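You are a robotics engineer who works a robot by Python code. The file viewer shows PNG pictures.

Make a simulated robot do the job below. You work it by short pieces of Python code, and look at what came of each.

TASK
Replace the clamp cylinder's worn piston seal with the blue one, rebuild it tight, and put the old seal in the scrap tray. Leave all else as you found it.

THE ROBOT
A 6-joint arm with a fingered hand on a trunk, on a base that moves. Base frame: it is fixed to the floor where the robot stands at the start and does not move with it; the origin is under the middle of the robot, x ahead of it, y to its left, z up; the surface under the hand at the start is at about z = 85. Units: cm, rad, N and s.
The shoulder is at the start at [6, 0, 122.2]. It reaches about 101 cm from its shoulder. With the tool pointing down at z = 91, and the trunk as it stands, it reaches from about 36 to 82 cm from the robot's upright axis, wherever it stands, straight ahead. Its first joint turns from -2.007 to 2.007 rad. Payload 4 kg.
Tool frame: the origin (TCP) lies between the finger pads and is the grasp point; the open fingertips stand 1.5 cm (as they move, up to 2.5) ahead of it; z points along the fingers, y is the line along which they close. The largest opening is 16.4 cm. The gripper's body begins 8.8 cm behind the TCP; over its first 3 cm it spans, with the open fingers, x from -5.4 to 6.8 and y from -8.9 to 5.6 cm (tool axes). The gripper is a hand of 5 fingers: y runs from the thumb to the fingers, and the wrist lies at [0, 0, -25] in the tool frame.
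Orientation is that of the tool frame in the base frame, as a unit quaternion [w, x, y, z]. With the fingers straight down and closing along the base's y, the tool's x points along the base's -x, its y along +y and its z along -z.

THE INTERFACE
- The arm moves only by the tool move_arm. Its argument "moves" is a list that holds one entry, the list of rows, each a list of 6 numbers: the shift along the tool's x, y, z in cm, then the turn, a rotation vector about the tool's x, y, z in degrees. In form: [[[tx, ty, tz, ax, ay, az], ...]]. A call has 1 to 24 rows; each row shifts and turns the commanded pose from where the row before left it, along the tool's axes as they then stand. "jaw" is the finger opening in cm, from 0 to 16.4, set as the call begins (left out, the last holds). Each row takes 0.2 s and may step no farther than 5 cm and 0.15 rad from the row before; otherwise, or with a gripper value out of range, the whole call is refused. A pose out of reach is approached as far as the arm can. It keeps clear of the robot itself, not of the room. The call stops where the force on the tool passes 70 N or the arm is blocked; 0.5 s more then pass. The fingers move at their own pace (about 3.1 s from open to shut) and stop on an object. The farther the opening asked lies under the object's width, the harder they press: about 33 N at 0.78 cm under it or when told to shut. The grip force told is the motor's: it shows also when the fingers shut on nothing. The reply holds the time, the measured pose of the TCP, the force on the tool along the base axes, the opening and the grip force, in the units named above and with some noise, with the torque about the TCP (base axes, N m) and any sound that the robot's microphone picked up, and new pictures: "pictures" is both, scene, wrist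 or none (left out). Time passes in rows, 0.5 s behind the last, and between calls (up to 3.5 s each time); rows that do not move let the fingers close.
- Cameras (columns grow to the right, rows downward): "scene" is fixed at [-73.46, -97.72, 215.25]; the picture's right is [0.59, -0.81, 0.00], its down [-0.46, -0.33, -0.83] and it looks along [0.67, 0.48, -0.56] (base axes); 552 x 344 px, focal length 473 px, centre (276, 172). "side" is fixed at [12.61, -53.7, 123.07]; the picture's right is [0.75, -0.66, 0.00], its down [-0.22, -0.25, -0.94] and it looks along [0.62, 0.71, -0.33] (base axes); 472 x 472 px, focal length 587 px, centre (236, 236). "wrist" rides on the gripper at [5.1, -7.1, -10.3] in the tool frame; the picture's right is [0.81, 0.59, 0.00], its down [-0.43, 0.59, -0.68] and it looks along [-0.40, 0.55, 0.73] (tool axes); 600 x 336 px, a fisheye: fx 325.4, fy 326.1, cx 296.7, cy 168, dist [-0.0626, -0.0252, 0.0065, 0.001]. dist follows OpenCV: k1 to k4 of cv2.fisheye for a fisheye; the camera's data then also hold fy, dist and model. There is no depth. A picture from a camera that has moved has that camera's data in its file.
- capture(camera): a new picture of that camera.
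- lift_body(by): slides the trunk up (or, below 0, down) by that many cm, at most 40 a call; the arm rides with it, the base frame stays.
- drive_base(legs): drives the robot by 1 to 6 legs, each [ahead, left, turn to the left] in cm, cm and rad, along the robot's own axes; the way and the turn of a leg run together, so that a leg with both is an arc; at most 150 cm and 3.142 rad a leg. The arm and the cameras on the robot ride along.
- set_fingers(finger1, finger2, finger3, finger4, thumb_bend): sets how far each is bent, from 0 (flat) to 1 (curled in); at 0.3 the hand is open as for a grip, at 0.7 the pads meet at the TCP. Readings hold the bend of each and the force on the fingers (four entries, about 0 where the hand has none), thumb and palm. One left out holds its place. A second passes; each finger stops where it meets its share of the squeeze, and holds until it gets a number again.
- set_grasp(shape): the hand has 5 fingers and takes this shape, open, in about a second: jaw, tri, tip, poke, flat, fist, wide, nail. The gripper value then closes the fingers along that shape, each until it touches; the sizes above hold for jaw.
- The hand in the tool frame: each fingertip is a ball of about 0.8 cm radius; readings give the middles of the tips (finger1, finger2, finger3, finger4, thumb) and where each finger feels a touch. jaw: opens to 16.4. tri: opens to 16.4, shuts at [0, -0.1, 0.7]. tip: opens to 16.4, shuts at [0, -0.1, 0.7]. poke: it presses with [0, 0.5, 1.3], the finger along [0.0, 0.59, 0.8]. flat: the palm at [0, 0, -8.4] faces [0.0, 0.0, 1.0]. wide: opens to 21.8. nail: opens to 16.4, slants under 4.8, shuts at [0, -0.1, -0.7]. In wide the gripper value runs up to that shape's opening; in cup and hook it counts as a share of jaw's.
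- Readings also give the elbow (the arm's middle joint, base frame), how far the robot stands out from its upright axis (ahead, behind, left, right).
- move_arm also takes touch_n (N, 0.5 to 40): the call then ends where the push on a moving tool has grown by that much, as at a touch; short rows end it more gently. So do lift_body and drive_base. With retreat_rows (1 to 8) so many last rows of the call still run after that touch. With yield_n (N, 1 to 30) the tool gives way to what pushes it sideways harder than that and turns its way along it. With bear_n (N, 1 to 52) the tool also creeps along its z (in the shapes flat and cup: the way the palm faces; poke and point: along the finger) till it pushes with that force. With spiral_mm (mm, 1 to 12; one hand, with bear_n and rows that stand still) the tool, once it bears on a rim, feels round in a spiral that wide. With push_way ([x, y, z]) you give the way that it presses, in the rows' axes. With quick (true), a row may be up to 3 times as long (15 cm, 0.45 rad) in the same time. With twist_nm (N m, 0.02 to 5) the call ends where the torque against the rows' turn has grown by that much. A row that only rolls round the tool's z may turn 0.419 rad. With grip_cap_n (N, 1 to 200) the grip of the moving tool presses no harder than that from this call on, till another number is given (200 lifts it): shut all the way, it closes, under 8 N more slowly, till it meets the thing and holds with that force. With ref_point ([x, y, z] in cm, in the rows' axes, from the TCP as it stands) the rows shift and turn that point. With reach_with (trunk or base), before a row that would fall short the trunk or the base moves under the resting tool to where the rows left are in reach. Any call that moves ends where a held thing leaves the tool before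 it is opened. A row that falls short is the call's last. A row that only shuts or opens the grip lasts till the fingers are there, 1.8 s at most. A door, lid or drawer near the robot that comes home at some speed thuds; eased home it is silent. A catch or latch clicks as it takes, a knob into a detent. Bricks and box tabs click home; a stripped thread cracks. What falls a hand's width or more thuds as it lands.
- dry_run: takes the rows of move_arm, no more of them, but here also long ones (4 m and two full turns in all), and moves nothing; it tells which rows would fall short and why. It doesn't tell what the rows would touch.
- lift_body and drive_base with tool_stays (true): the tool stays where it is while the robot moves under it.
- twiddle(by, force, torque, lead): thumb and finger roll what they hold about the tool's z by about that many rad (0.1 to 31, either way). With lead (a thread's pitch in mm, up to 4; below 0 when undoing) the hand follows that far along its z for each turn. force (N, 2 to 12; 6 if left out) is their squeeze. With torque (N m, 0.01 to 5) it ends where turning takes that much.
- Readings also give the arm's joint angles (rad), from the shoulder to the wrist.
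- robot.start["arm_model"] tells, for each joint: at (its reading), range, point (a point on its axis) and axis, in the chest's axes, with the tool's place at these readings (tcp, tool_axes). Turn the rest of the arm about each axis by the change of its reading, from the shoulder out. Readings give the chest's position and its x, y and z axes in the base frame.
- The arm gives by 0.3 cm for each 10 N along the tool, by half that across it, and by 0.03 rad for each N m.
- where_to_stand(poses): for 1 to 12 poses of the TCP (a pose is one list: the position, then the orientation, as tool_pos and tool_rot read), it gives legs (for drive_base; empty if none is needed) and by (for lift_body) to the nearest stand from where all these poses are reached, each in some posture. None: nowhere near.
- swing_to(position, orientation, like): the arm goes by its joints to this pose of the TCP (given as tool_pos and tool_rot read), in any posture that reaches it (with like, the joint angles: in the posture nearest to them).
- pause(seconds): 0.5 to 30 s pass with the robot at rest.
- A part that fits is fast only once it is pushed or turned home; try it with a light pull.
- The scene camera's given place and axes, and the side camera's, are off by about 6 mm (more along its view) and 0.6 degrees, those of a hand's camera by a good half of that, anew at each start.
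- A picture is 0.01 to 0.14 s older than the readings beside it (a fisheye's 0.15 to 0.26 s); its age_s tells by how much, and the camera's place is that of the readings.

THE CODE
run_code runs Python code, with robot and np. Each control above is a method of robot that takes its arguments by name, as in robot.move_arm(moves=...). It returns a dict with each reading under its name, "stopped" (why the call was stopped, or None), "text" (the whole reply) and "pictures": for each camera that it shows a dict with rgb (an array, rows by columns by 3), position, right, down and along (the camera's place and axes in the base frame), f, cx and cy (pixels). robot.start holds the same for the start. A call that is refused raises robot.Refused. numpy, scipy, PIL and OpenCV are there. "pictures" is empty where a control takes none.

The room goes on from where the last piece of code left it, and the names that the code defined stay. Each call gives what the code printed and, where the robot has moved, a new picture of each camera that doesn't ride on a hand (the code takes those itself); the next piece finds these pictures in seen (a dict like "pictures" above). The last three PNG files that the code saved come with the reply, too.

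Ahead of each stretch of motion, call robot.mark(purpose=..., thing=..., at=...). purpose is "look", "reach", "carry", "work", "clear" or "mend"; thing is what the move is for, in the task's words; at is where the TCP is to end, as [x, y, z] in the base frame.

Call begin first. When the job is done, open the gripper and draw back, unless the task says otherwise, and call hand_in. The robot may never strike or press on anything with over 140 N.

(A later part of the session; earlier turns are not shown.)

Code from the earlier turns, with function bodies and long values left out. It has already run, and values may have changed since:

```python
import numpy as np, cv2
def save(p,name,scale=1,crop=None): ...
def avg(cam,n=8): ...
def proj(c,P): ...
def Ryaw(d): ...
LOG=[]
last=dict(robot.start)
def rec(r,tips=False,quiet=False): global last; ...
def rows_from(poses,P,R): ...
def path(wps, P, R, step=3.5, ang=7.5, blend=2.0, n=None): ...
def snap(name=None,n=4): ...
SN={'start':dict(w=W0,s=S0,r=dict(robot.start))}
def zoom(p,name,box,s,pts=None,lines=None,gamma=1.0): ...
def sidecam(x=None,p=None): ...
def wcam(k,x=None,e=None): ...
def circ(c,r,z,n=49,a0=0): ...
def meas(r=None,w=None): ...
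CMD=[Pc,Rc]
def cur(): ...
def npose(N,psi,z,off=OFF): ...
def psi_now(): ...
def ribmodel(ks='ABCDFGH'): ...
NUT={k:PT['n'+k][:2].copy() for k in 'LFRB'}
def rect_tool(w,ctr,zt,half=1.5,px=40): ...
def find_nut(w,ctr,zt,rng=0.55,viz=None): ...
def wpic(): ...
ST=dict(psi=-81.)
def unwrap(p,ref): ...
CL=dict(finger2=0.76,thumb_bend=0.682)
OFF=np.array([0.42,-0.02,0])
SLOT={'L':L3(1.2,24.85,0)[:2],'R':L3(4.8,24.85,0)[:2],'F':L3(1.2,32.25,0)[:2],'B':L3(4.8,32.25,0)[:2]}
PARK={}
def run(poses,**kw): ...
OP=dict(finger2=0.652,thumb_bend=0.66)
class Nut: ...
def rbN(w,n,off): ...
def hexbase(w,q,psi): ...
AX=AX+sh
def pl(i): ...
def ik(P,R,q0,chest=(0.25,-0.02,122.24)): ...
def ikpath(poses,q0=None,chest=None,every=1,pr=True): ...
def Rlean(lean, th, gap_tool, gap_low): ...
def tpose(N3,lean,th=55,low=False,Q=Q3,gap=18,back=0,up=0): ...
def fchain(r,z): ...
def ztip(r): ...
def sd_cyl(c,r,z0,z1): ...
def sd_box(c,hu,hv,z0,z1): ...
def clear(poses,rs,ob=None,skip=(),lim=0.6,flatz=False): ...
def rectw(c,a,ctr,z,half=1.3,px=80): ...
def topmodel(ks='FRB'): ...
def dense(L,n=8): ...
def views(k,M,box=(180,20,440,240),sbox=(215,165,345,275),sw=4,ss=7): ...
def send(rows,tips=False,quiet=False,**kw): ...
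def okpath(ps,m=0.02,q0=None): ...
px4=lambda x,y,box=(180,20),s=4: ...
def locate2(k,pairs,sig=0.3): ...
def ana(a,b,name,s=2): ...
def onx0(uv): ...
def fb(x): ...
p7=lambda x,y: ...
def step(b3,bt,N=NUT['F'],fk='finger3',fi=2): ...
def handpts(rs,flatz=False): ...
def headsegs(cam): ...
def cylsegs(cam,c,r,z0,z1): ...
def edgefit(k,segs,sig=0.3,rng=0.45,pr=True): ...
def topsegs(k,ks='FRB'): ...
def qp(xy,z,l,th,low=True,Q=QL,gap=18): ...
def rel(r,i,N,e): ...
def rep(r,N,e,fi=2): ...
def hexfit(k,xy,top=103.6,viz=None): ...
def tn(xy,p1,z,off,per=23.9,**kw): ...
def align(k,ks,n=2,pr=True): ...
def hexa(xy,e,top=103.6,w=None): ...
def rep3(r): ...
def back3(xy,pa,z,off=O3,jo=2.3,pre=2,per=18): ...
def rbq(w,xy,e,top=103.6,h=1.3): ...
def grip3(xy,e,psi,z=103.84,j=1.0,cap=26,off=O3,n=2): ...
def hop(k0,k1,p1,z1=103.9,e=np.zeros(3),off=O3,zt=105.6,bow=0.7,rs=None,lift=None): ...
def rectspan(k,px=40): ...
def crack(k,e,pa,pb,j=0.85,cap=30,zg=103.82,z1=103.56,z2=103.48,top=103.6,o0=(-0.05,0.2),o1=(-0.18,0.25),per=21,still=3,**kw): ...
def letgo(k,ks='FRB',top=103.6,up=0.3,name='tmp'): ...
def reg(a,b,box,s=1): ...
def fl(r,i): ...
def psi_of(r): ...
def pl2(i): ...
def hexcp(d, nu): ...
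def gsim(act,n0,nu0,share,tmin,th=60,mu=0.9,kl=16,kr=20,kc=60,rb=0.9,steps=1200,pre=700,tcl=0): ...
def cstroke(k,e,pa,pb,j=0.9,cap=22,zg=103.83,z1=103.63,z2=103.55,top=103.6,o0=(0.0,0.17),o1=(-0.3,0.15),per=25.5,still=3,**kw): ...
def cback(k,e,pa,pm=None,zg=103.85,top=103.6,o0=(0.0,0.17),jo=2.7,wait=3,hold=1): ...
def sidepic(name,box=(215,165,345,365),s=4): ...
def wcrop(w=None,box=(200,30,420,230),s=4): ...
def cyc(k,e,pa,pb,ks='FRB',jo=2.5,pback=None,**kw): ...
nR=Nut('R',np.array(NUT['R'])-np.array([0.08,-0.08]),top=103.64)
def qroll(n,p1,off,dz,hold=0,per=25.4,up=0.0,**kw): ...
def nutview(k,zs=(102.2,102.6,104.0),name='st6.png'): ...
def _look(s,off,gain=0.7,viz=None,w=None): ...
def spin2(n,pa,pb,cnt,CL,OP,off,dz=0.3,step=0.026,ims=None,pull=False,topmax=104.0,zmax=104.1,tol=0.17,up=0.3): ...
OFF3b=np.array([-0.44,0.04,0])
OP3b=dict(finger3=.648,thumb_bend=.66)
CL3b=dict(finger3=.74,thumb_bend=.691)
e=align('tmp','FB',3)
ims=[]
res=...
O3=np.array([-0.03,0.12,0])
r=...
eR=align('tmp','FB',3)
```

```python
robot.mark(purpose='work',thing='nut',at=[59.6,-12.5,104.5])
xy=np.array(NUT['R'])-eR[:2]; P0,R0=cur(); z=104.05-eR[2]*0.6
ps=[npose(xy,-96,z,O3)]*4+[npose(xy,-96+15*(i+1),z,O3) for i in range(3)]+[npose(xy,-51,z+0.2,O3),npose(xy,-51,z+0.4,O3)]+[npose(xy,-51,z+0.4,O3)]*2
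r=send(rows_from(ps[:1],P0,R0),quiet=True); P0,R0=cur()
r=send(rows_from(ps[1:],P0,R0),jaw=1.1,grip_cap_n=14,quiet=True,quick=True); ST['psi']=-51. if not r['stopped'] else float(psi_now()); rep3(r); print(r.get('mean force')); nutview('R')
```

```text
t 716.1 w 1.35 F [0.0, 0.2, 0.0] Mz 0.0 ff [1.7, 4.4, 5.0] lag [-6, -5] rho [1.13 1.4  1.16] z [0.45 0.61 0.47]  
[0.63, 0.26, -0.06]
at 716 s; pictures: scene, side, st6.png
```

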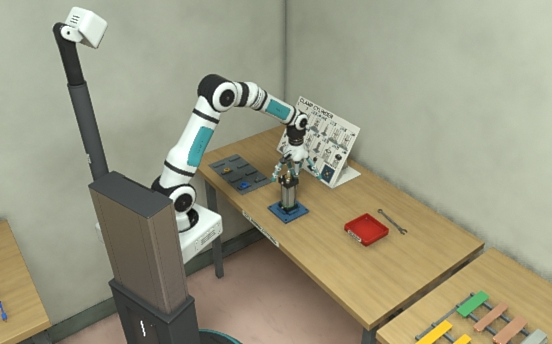

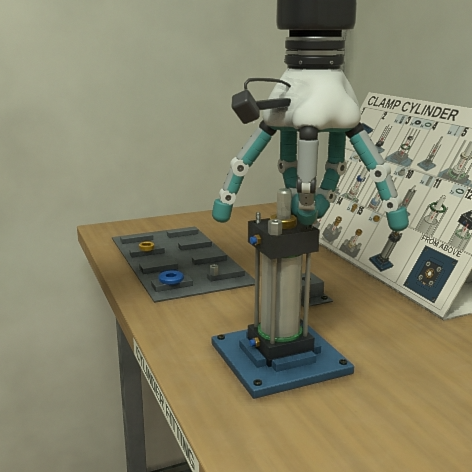

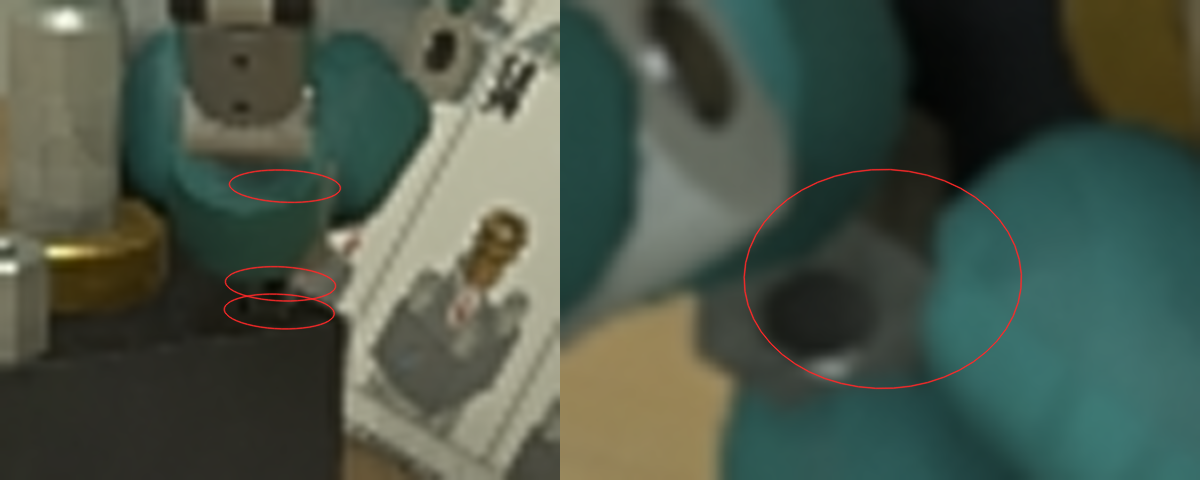

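```python
Uv=np.array([np.cos(np.radians(-18)),np.sin(np.radians(-18)),0]); Vv=np.array([-Uv[1],Uv[0],0])
def nut_in_hand(zt=0.05,c=(-0.1,0.1),n=3):
    w=avg('wrist',n); best=None
    q,a,sc,ho=find_nut(w,np.array([c[0],c[1],zt]),zt,rng=0.35); return q,sc,ho,w
print(nut_in_hand()[:3])
tgt=SLOT['R']+np.array([-0.15,-0.14])
robot.mark(purpose='carry',thing='nut',at=[float(tgt[0]),float(tgt[1]),87.8])
P,R=cur(); Pn,Rn=npose(tgt,-18,89.2,np.array([-0.1,0.1,0]))
ps=[(P+[0,0,0.6],R),(P+[0,0,1.3],R)]+path([(P+[0,0,4.0],None),(np.r_[P[:2]+0.55*(Pn-P)[:2],105.5],Ryaw(-28)),(Pn+[0,0,4.5],Rn),(Pn,Rn)],P+[0,0,1.3],R,step=3.2,ang=7.5,blend=2.5)
print(len(ps)); clear(ps,[10,1.2,1.4,10,1.2],skip=('nL','nR'))
r=run(ps+[ps[-1]],quiet=True); ST['psi']=-18.; rep3(r)
snap('tmp',4); q=nut_in_hand(); print(q[:3])
cw=wcam('tmp'); M=ribmodel('ABEF')+[circ(tgt,0.75,86.4),circ(np.array([66.71,13.41]),0.75,87.8)]
save(np.hstack([zoom(SN['tmp']['w'],None,(180,20,420,220),3,lines=[proj(cw,m) for m in M]),zoom(SN['tmp']['s'],None,(170,200,290,300),6,lines=[proj(sidecam(),m) for m in M])]),'st6.png')
```

```text
(array([-0.22, -0.2 ,  0.05]), 5.949664756513606, 3.8474341746987446)
16
{'rod': (0.07, '2.2', 1), 'gland': (0.55, '2.3', 0)}
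t 720.0 w 1.32 F [-0.1, 0.1, 0.2] Mz -0.01 ff [0.6, 3.7, 4.0] lag [-6, 5] rho [1.13 1.42 1.16] z [0.45 0.55 0.47]  
(array([-0.3 , -0.25,  0.05]), 5.359993715242203, 3.627780538107299)
at 720 s; pictures: scene, side, st6.png
```

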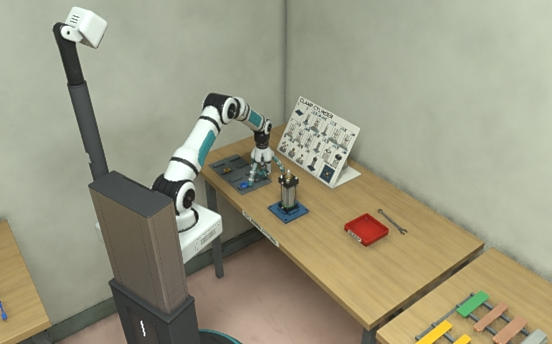

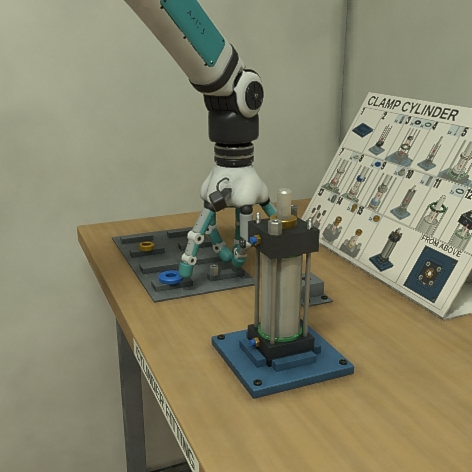

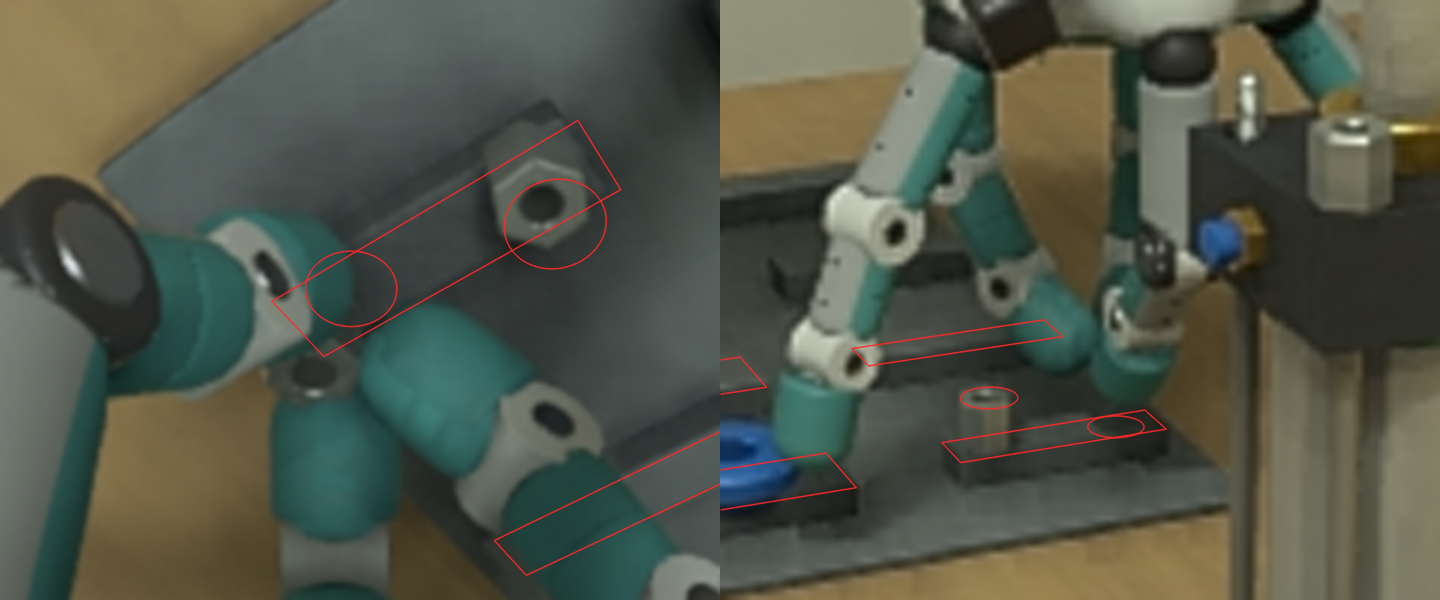

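```python
w=SN['tmp']['w']; Pm,Rm=meas(w=w); P,R=cur(); print(Pm.round(2),P.round(2))
zt=Pm[2]-87.8; qL0=R.T@(np.array([66.71,13.41,87.8])-Pm); viz=[]
print(qL0,find_nut(w,qL0+[0,-0.3,0],zt,viz=viz))
for z_ in (0.2,0.35,0.5): print(find_nut(w,np.array([-0.45,0,z_]),z_,rng=0.3)[0])
im=rect_tool(w,np.array([1.2,0,0]),Pm[2]-86.4,4.5,70); im=(255*(np.clip(im,0,255)/255)**.6).astype(np.uint8).copy()
n=im.shape[0]
for x in range(-3,6): cv2.line(im,(int(n/2+(x-1.2)*70),0),(int(n/2+(x-1.2)*70),12),(255,0,0),1)
for y in np.arange(-2,2.1,.5): cv2.line(im,(0,int(n/2+y*70)),(n if y==0 else 14,int(n/2+y*70)),(255,0,0),1)
save(im,'st6.png')
```

```text
[69.89 12.33 89.17] [70.01 12.24 89.2 ]
[3.36 0.05 1.37] (array([ 3.51, -0.05,  1.37]), 15, 6.799999999999999, 3.9999999999999982)
[-0.4  -0.17  0.2 ]
[-0.47 -0.07  0.35]
[-0.52  0.    0.5 ]
at 720 s; pictures: st6.png
```

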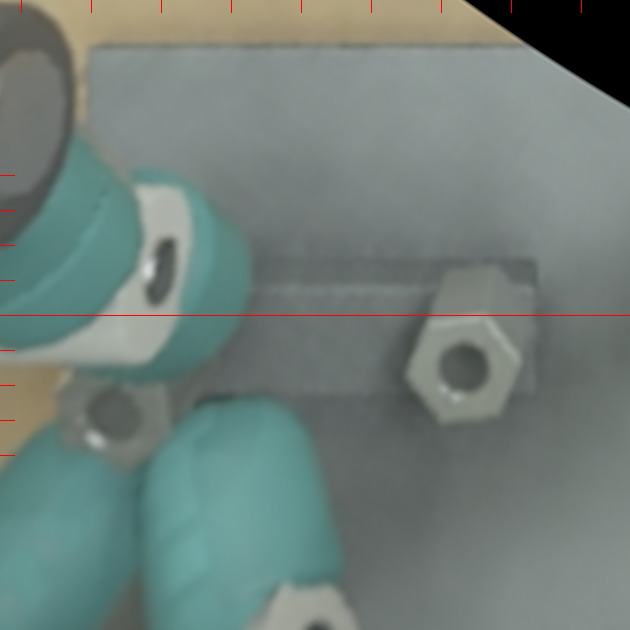

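```python
r=send([[0.2,0.36,0.7,0,0,0]]+[[0,0,0.15,0,0,0]]*5,touch_n=0.9,quiet=True); rep3(r); print(r['tool_pos'],CMD[0].round(2))
snap('tmp',3)
save(np.hstack([zoom(SN['tmp']['w'],None,(220,60,380,200),4),zoom(SN['tmp']['s'],None,(200,235,270,291),10)]),'st6.png')
```

```text
t 721.9 w 1.25 F [-1.0, -0.1, 0.9] Mz 0.02 ff [0.8, 4.0, 4.6] lag [-5, 5] rho [1.04 1.42 1.16] z [0.53 0.55 0.47] stopped in row 6: the force on the tool changed by as much as was asked; the commanded pose now lies on the row's line, as far along as the tool got 
[69.98, 12.51, 88.17] [69.97 12.62 88.19]
at 722 s; pictures: scene, side, st6.png
```

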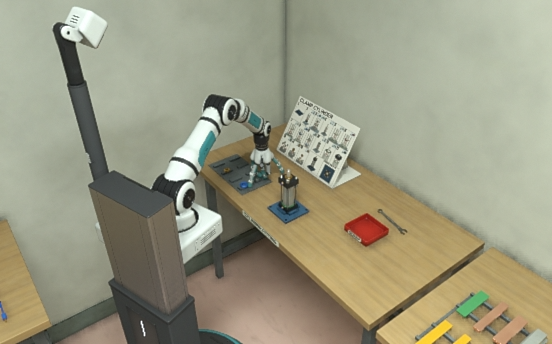

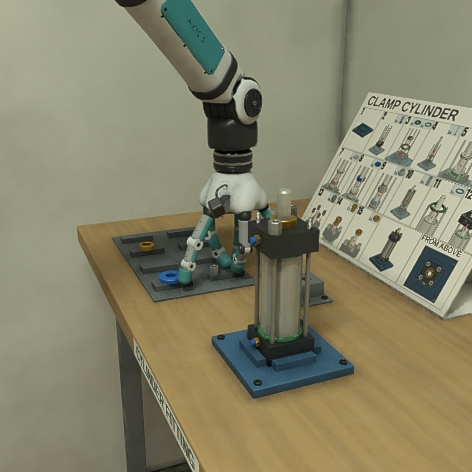

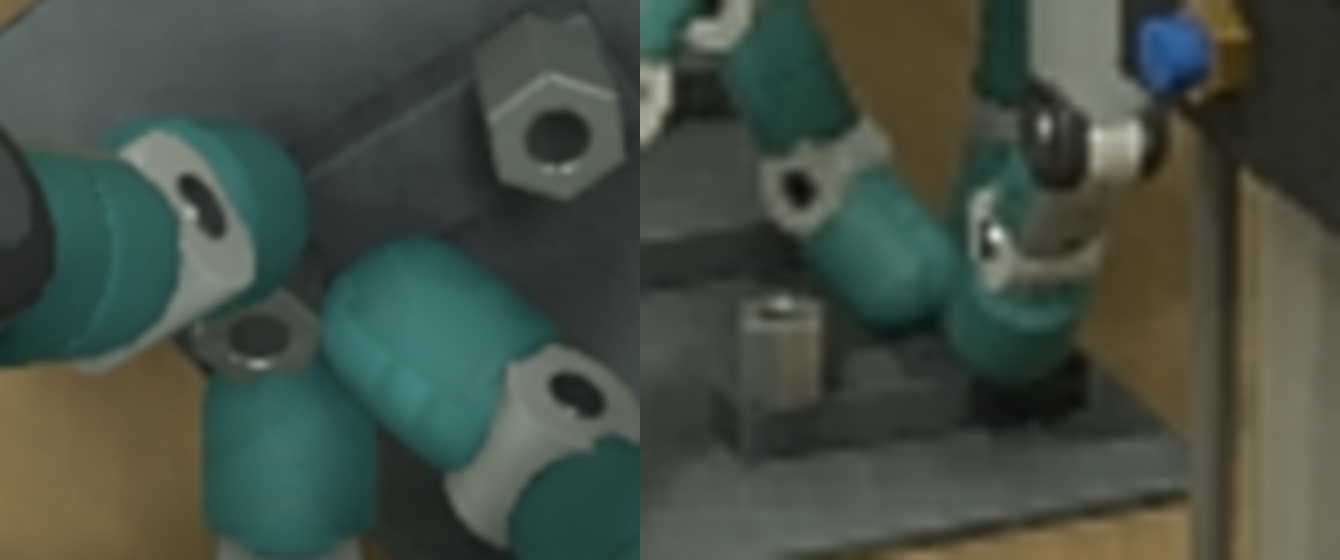

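```python
r=send([[0,0,0.12,0,0,0]],quiet=True); rep3(r)
robot.mark(purpose='clear',thing='nut',at=[70.0,12.6,88.1])
r=send([[0]*6]*3,jaw=2.8,quiet=True); rep3(r)
snap('tmp',3); w=SN['tmp']['w']; Pm,Rm=meas(w=w); zt=Pm[2]-87.65
qR=find_nut(w,np.array([-0.45,0,zt]),zt); qL=find_nut(w,np.array([3.3,-0.4,zt]),zt); print(Pm,qR,qL)
PARK['R']=dict(P=CMD[0].copy(),psi=-18,q=qR[0],qL=qL[0])
save(np.hstack([zoom(SN['tmp']['w'],None,(220,60,380,200),4),zoom(SN['tmp']['s'],None,(200,235,270,291),10)]),'st6.png')
```

```text
t 722.6 w 1.31 F [0.0, 0.1, 2.0] Mz 0.03 ff [0.5, 3.9, 3.9] lag [-3, 5] rho [1.18 1.42 1.16] z [0.56 0.55 0.47]  
t 724.4 w 2.82 F [0.7, 0.2, -0.9] Mz 0.0 ff [0.0, 0.0, 0.0] lag [0, 0] rho [2.21 2.25 2.2 ] z [0.69 0.68 0.74]  
[70.05 12.58 88.04] (array([-0.57, -0.02,  0.39]), 48, 6.799999999999999, 3.9999999999999982) (array([ 3.38, -0.3 ,  0.39]), 18, 6.799999999999999, 3.9999999999999982)
at 724 s; pictures: scene, side, st6.png
```

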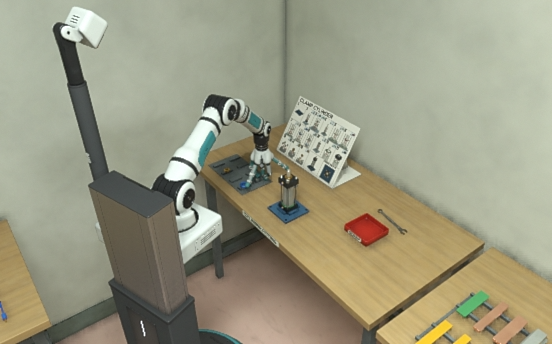

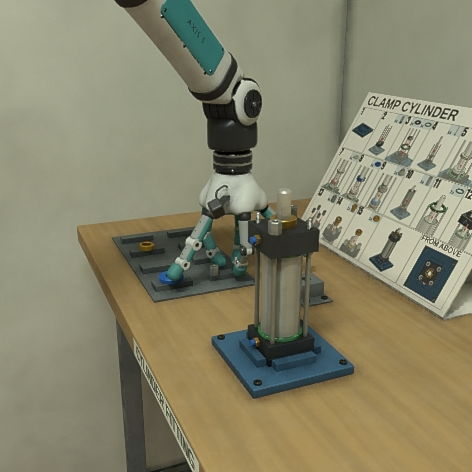

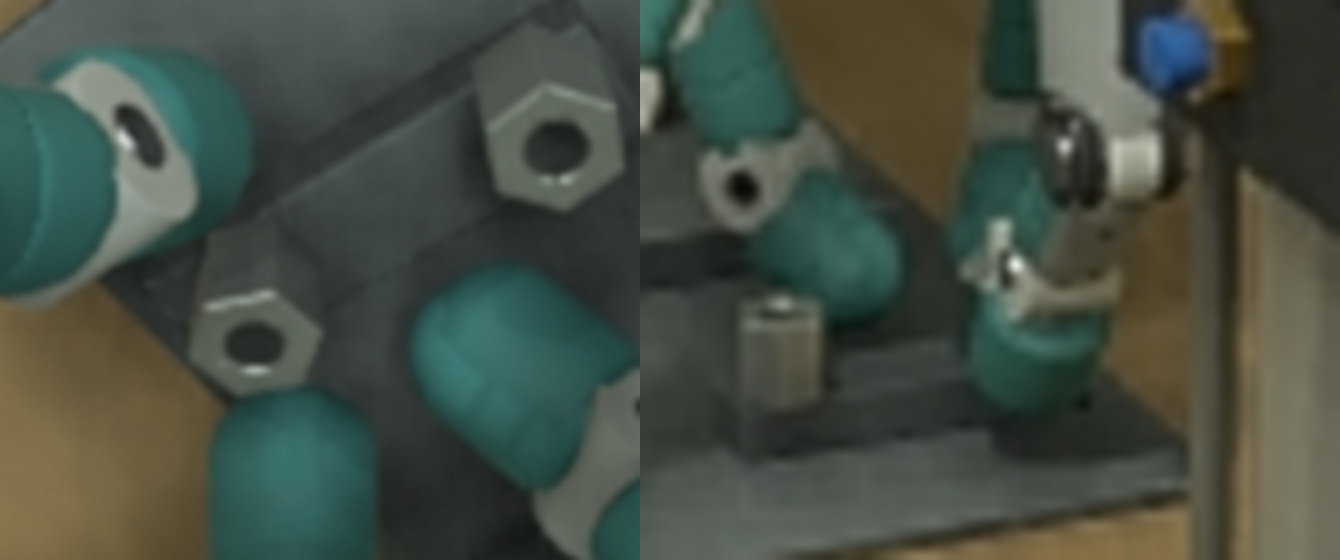

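```python
RS2=[11.7,1.85,11.4,11.5,1.8]
def goto_nut(k,psi,off,z=103.95,e=np.zeros(3),rs=RS2,skip=(),up=4.0,**kw):
    P,R=cur(); p0=ST['psi']; Pn,Rn=npose(np.array(NUT[k])-e[:2],psi,z-e[2],off); out=np.r_[np.array(NUT[k])-AX[:2],0]/3
    mid=P+0.5*(Pn-P); mid[2]=109.0
    ps=path([(P+[0,0,up],Ryaw(p0+0.03*(psi-p0))),(mid,Ryaw(p0+(psi-p0)*.6)),(Pn+out*0.4+[0,0,5.2],Ryaw(p0+(psi-p0)*.95)),(Pn+[0,0,1.6],Rn)],P,R,step=3.3,ang=8.2,blend=2.5)
    ps+=[(Pn+[0,0,0.7],Rn),(Pn,Rn),(Pn,Rn)]
    m=clear(ps,rs,skip=skip,lim=0.4); print(len(ps))
    return ps
rec(robot.set_fingers(finger1=.05,finger3=.1,finger4=.05,finger2=.648,thumb_bend=.655),quiet=True)
robot.mark(purpose='reach',thing='nut',at=[55.5,-11.2,104.0])
ps=goto_nut('F',-36,OFF,z=104.0,skip=('nL','nR'))
```

```text
{'gland': (-0.0, '2.3', 17), 'head': (0.19, '2.3', 17), 'nF': (0.28, '2.3', 16)}
18
at 726 s; pictures: scene, side
```

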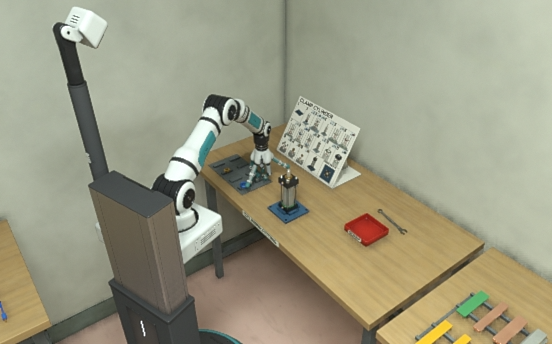

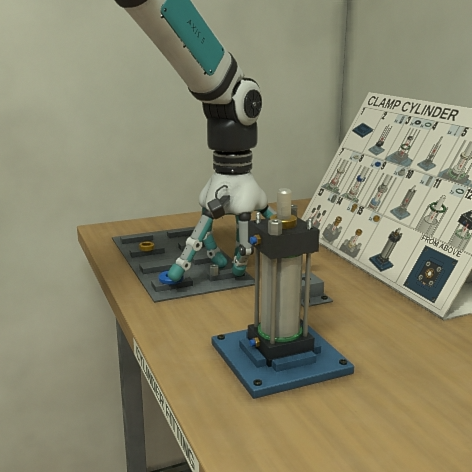

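```python
r=run(ps[:-3]+[ps[-4]],quiet=True); ST['psi']=-36.
e=align('tmp','FB',2); nF=Nut('F',np.array(NUT['F'])-e[:2],top=103.66); nF.zb=e[2]
qroll(nF,-40,OFF,0.3,hold=0,grip_cap_n=20); print(last['force'])
robot.mark(purpose='work',thing='nut',at=[55.5,-11.2,104.3]); ims=[]; nF.cnt=0
res=spin2(nF,-40,63,3,CL,OP,OFF,ims=ims,zmax=104.2); print(res); save(np.hstack(ims),'st6.png')
```

```text
edgefit tmp shift [0.07 0.03 0.3 ] score 0.69 vs CMD [ 0.19 -0.09  0.34]
[-0.1, 0.3, 1.0]
F 1 t 732.5 F0 [-1.1, 2.8, -0.4] F [-1.2, 1.2, 0.3] Mz -0.02 ff 2.7 0.1 lag 29 hex 38 q [ 0.32 -0.07] [ 0.29 -0.2 ] top 103.69   
F 2 t 738.2 F0 [-0.9, 2.2, 0.1] F [-0.1, -0.9, -0.9] Mz -0.01 ff 4.4 4.5 lag 8 hex 58 q [ 0.37 -0.09] [ 0.49 -0.2 ] top 103.71   
F 3 t 743.5 F0 [-1.7, 1.6, 0.5] F [-2.2, 0.8, -0.6] Mz -0.04 ff 5.3 3.8 lag 12 hex 37 q [ 0.35 -0.04] [0.47 0.  ] top 103.74   
None
at 744 s; pictures: scene, side, st6.png
```

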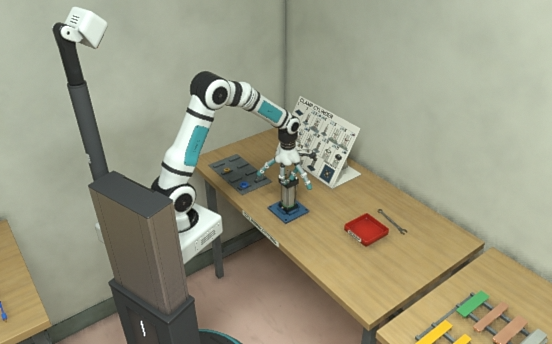

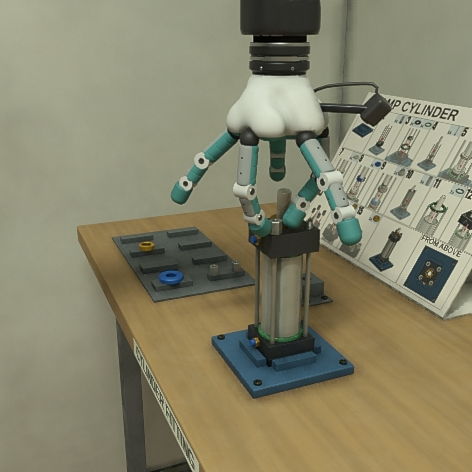

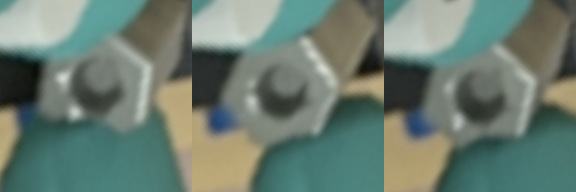

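```python
OFFb=np.array([0.47,-0.02,0]); CLb=dict(finger2=.75,thumb_bend=.686); ims=[]
res=spin2(nF,-40,64,7,CLb,OP,OFFb,ims=ims,zmax=104.15); print(res); save(np.hstack(ims),'st5.png'); nutview('F')
```

```text
F 4 t 748.5 F0 [-1.5, 2.0, -0.8] F [-1.2, -0.6, 0.2] Mz -0.03 ff 5.3 3.8 lag 10 hex 46 q [ 0.47 -0.07] [0.52 0.08] top 103.76   
F 5 t 752.3 F0 [-1.4, 1.3, 1.5] F [-1.3, 1.0, -0.4] Mz 0.02 ff 5.8 4.2 lag -9 hex 37 q [ 0.52 -0.12] [ 0.59 -0.1 ] top 103.79   
   corrected [ 0.67 -0.09] [ 0.55 -0.12]
F 6 t 757.9 F0 [-1.0, 2.9, 1.0] F [0.3, 0.5, -0.2] Mz -0.02 ff 3.8 2.8 lag 17 hex 50 q [ 0.67 -0.09] [ 0.47 -0.07] top 103.82   
F 7 t 763.2 F0 [-0.4, 3.3, 1.3] F [-1.5, 0.5, 0.0] Mz -0.04 ff 3.6 2.3 lag 12 hex 41 q [ 0.42 -0.04] [ 0.44 -0.07] top 103.84   
F 8 t 768.4 F0 [0.1, 2.7, 1.0] F [-0.3, -0.4, 0.6] Mz 0.0 ff 2.8 2.3 lag 13 hex 44 q [0.37 0.01] [ 0.47 -0.15] top 103.87   
F 9 t 773.4 F0 [-1.2, 2.5, 0.6] F [-1.2, -1.7, 0.6] Mz -0.01 ff 4.2 3.4 lag 8 hex 44 q [0.35 0.01] [ 0.5  -0.02] top 103.89   
F 10 t 778.8 F0 [0.2, 2.1, -0.2] F [-1.7, 1.1, 0.9] Mz 0.0 ff 4.1 1.8 lag 5 hex 13 q [0.47 0.01] [0.45 0.05] top 103.92   
None
at 780 s; pictures: scene, side, st5.png, st6.png
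```

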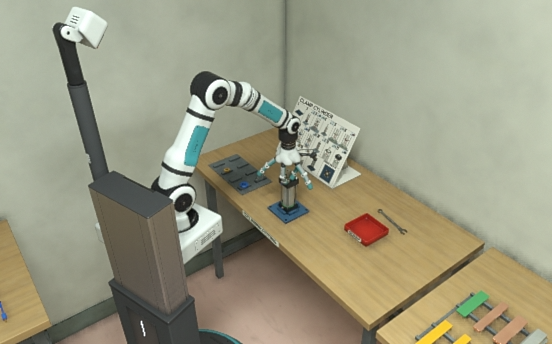

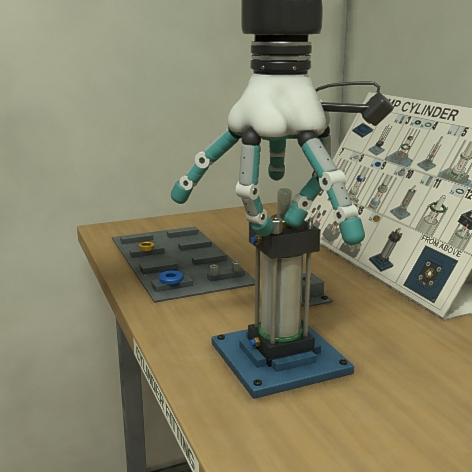

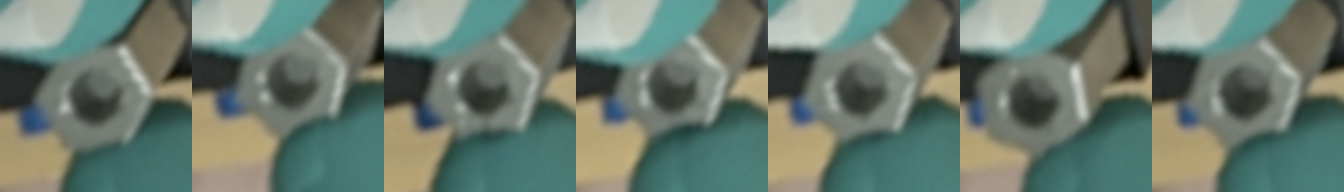

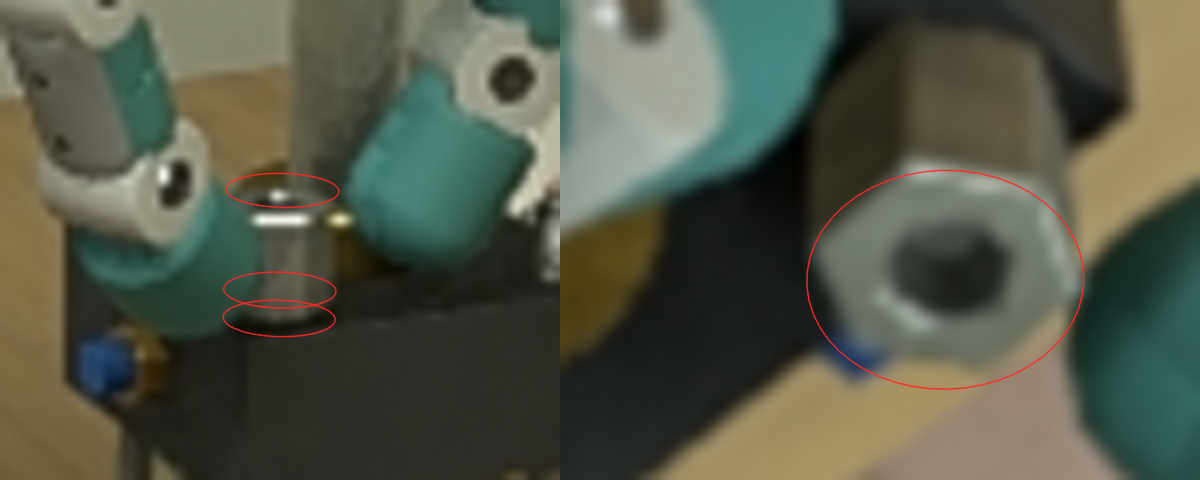

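```python
def nut_h(k,p=None):
    p=p or avg('side',5); c=sidecam(); g=p['f32'].mean(2); xy=np.array(NUT[k]); cd=np.array(c['position'])[:2]-xy; cd/=np.linalg.norm(cd); t=np.array([-cd[1],cd[0]])
    zs=np.arange(101.6,104.6,0.02); pr=0
    for s_ in (-0.15,0,0.15):
        u=proj(c,np.c_[np.tile(xy+0.68*cd+s_*t,(len(zs),1)),zs]); pr=pr+cv2.remap(g,(u[:,0]-.5).astype(np.float32)[None],(u[:,1]-.5).astype(np.float32)[None],cv2.INTER_CUBIC)[0]/3
    d=np.gradient(pr); m=(zs>102.0)&(zs<102.9); return round(float(zs[m][d[m].argmax()]),2),round(float(zs[zs>103.2][pr[zs>103.2].argmax()]),2)
print(nut_h('F')); nF.top=103.82; ims=[]
for i in range(4):
    res=spin2(nF,-47,66,1,CLb,OP,OFFb,ims=ims,dz=0.58,zmax=104.5); print('     h',nut_h('F'))
    if res: break
save(np.hstack(ims),'st5.png'); nutview('F')
```

```text
(102.42, 103.8)
F 11 t 783.7 F0 [-0.6, 2.0, 0.7] F [-0.9, 1.0, 1.1] Mz -0.01 ff 4.8 4.0 lag 9 hex 43 q [0.47 0.08] [0.35 0.05] top 103.85   
     h (102.48, 103.8)
F 12 t 788.8 F0 [1.0, 2.4, 0.4] F [-3.1, -0.1, -0.2] Mz -0.03 ff 5.9 3.9 lag 5 hex 40 q [ 0.42 -0.04] [0.55 0.13] top 103.87   
     h (102.48, 103.9)
F 13 t 794.2 F0 [-1.1, 2.6, 0.2] F [-1.4, 1.3, 1.7] Mz -0.03 ff 4.1 3.5 lag 1 hex 33 q [ 0.57 -0.04] [ 0.5  -0.07] top 103.90   
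     h (102.46, 103.92)
F 14 t 799.3 F0 [-0.2, 2.4, 0.6] F [-2.8, -0.9, 0.7] Mz -0.01 ff 4.9 2.6 lag 8 hex 51 q [ 0.47 -0.07] [ 0.4  -0.07] top 103.92   
     h (102.42, 103.92)
at 800 s; pictures: scene, side, st5.png, st6.png
```

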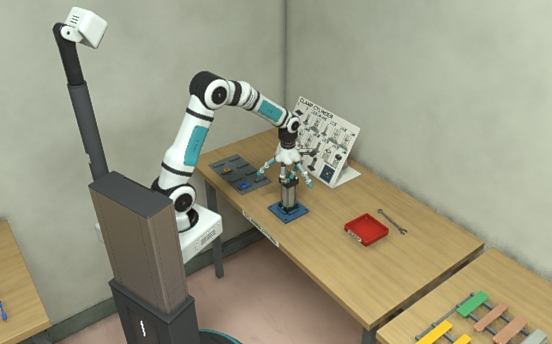

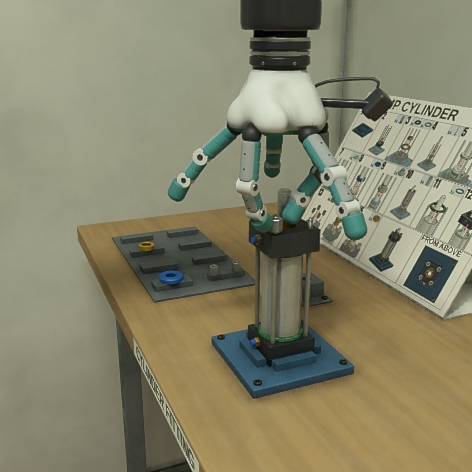

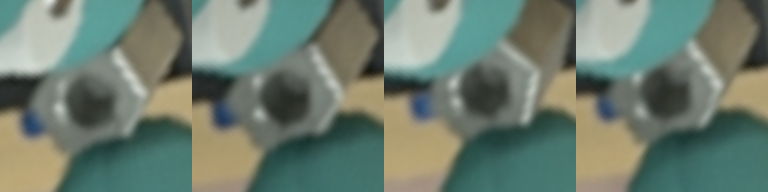

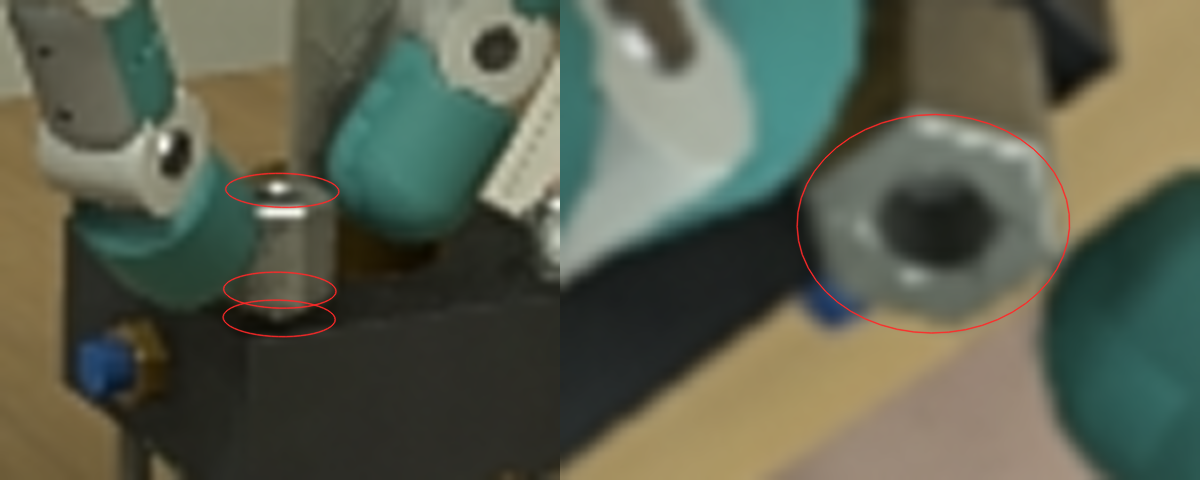

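```python
def liftoff(n,pa,pb,CL,off,z=104.1,up=0.55):
    qroll(n,pa,off,z-n.top); q0=n.look(off,0.7)
    if q0 is not None and np.linalg.norm(q0-off[:2])>0.15: n.look(off,0.7); qroll(n,pa,off,z-n.top)
    r0=rec(robot.set_fingers(**CL),quiet=True)
    P,R=cur(); c0=P+R@off; c1=np.r_[n.at(pb),c0[2]]; k=int(np.ceil(abs(pb-pa)/20))
    ps=[npose(c0+(c1-c0)*(i+1)/k,pa+(pb-pa)*(i+1)/k,c0[2]+up*max(0,(i+1)/k-0.3)/0.7,off) for i in range(k)]
    r=send(rows_from(ps,P,R)+[[0]*6]*2,quiet=True,quick=True); ST['psi']=float(pb) if not r['stopped'] else unwrap(psi_now(),pb)
    print('liftoff',q0,r0['force'],r.get('mean force'),r['finger forces'],r['stopped']); pl2(len(LOG)-1); return r
res=spin2(nF,-47,66,3,CLb,OP,OFFb,dz=0.52,zmax=104.5); print('     h',nut_h('F'))
if not res:
    r=liftoff(nF,-40,45,dict(finger2=.755,thumb_bend=.69),OFFb); print(nut_h('F'))
nutview('F')
```

```text
F 15 t 804.5 F0 [0.3, 3.2, -0.5] F [-1.8, -1.2, 0.1] Mz -0.01 ff 4.3 4.2 lag 2 hex 42 q [0.42 0.03] [ 0.47 -0.09] top 103.95   
F 16 t 809.6 F0 [-0.4, 1.9, 0.8] F [-0.8, 0.8, 0.6] Mz 0.02 ff 3.9 2.5 lag 12 hex 37 q [0.42 0.08] [0.47 0.03] top 103.98   
F 17 t 814.8 F0 [0.2, 1.2, 0.3] F [-1.0, 3.5, 2.2] Mz -0.04 ff 4.9 1.7 lag 62 hex 28 q [ 0.47 -0.02] [ 0.47 -0.06] top 104.00  stopped in row 5: the held thing left the tool; the commanded pose is now the measured one 
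     h (102.62, 104.24)
at 816 s; pictures: scene, side, st6.png
```

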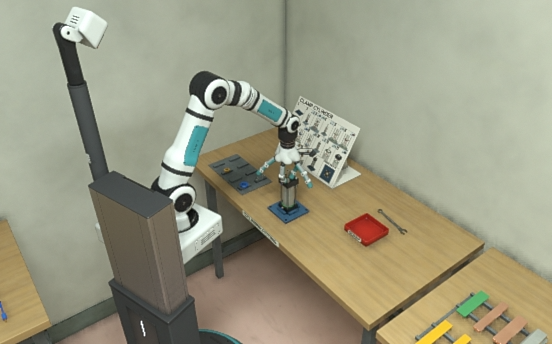

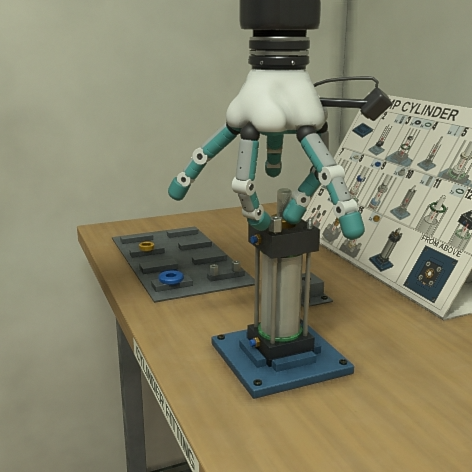

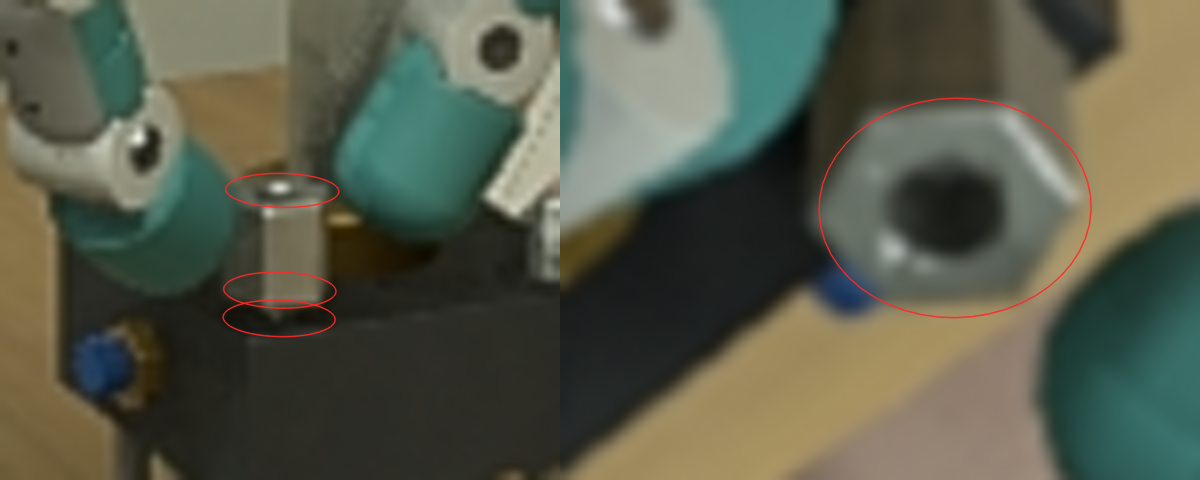

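```python
e=align('tmp','B',3); ST['psi']=float(psi_now()); print(nF.xy-NUT['F'],{k:v.round(2) for k,v in nF.d.items()})
P,R=cur(); q=find_nut(SN['tmp']['w'],np.array([0.47,0,P[2]+e[2]-104.0]),P[2]+e[2]-104.0)[0]
sh=(P+R@q)[:2]-nF.at(66); print('shift',sh.round(2)); nF.xy=nF.xy+sh; nF.zb=e[2]; nF.top=104.0
nF.d[-20]=0.75*nF.at(-47)+0.25*nF.at(66)-nF.xy; nF.d[40]=0.25*nF.at(-47)+0.75*nF.at(66)-nF.xy
r=liftoff(nF,-20,40,dict(finger2=.75,thumb_bend=.688),OFFb,z=104.05); print(nut_h('F'))
nutview('F')
```

```text
edgefit tmp shift [ 0.05 -0.09  0.43] score 0.52 vs CMD [ 0.09 -0.34  0.39]
[-0.19  0.09] {-40: array([-0.05, -0.22]), 63: array([ 0.21, -0.2 ]), 64: array([ 0.23, -0.26]), -47: array([ 0.03, -0.18]), 66: array([ 0.25, -0.07])}
shift [-0.16  0.28]
liftoff [0.22 0.  ] [-2.4, 0.9, 0.2] [0.06, 0.22, -1.6] [0.0, 2.8, 0.0, 0.0, 2.6, 0.0] None
555 821 P 55.83 -10.83 104.35 ps 39 F 0 1 -2 Mz -0.04 g 3 (1.30 0.34 0.52|3) (11.35 0.05 -0.84|0) (1.43 -0.03 0.73|3)
(102.62, 104.26)
at 821 s; pictures: scene, side, st6.png
```

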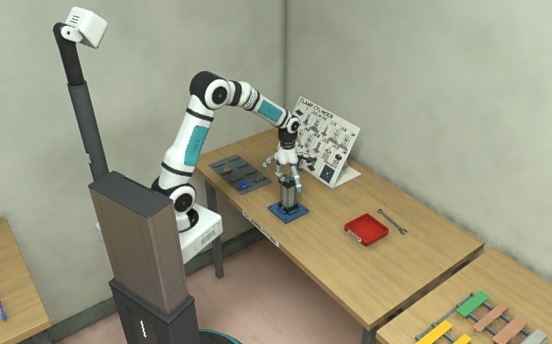

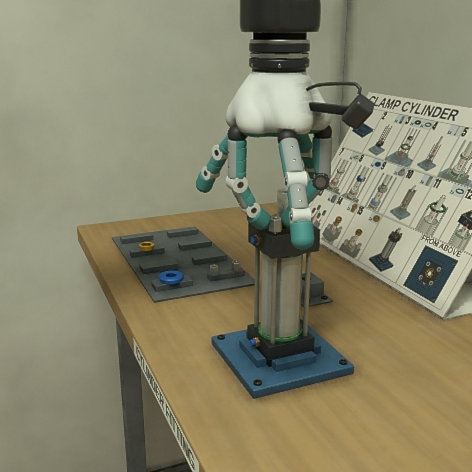

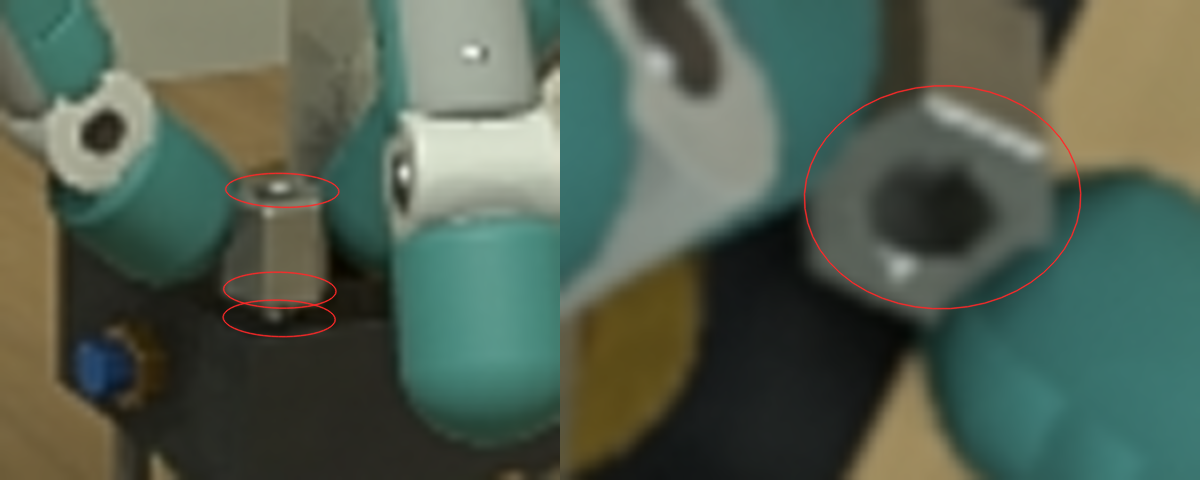

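```python
P,R=cur(); c0=P+R@OFFb; c1=np.r_[nF.at(66),c0[2]]
ps=[npose(c0+(c1-c0)*f,40+26*f,c0[2]+0.1*f,OFFb) for f in (0.5,1)]
r=send(rows_from(ps,P,R)+[[0]*6]*2,quiet=True,quick=True); ST['psi']=66. if not r['stopped'] else float(psi_now()); print(r.get('mean force'),r['stopped']); pl2(len(LOG)-1); print(nut_h('F')); nutview('F')
```

```text
[2.68, 1.23, -2.43] None
556 822 P 55.75 -10.55 104.40 ps 66 F 2 2 -3 Mz -0.08 g 4 (1.24 0.33 0.59|3) (11.35 0.05 -0.84|0) (1.09 -0.05 0.60|5)
(102.62, 104.24)
at 822 s; pictures: scene, side, st6.png
```

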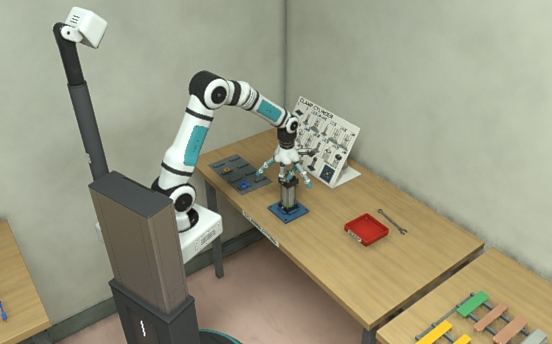

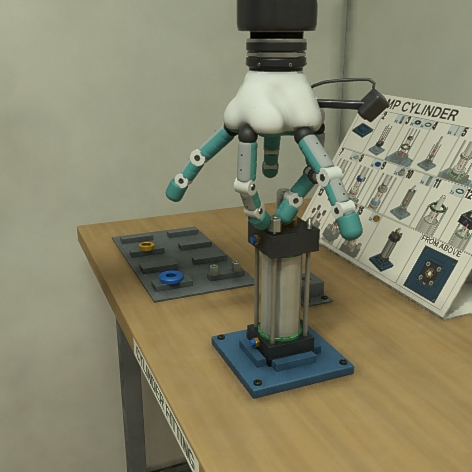

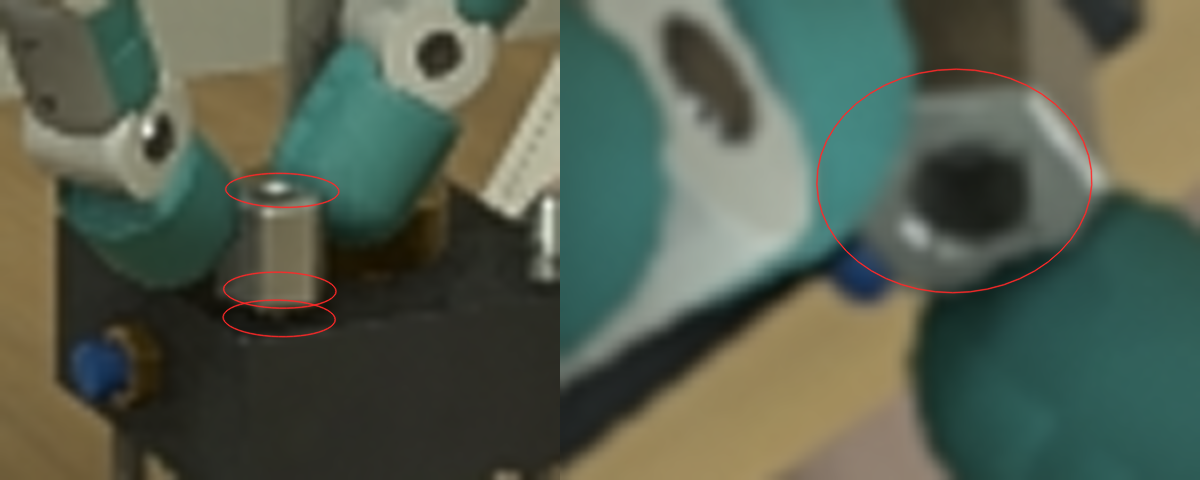

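```python
rec(robot.set_fingers(**OP),quiet=True)
OFFc=np.array([0.46,-0.15,0]); nF.zb=0.0
qroll(nF,-10,OFFc,0.0,grip_cap_n=26); 
for i in range(2):
    q0=nF.look(OFFc,0.9); print(q0,round(nF.zb,2))
    if q0 is not None and np.linalg.norm(q0-OFFc[:2])>0.12: qroll(nF,-10,OFFc,0.0)
    else: break
r0=rec(robot.set_fingers(finger2=.76,thumb_bend=.686),quiet=True); pl2(len(LOG)-1)
if min(r0['finger forces'][1],r0['finger forces'][4])>4.5:
    P,R=cur(); c0=P+R@OFFc; c1=np.r_[nF.at(-10)*0.55+nF.at(66)*0.45,c0[2]]
    ps=[npose(c0+(c1-c0)*f,-10+45*f,c0[2]+0.6*f,OFFc) for f in (1/3,2/3,1)]
    r=send(rows_from(ps,P,R)+[[0]*6]*2,quiet=True,quick=True); ST['psi']=35. if not r['stopped'] else float(psi_now()); print(r.get('mean force'),r['stopped']); pl2(len(LOG)-1)
print(nut_h('F')); nutview('F')
```

```text
[ 0.51 -0.25] -0.03
559 826 P 56.04 -11.18 103.85 ps -11 F -2 -1 1 Mz 0.01 g 8 (1.31 0.19 0.59|9) (11.35 0.05 -0.84|0) (1.26 0.02 0.64|8)
[0.11, -2.06, -0.19] None
560 827 P 55.81 -10.85 104.59 ps 35 F 0 -2 -0 Mz 0.01 g 9 (1.21 0.34 0.62|8) (11.35 0.05 -0.84|0) (1.08 -0.04 0.54|9)
(102.4, 103.4)
at 827 s; pictures: scene, side, st6.png
```

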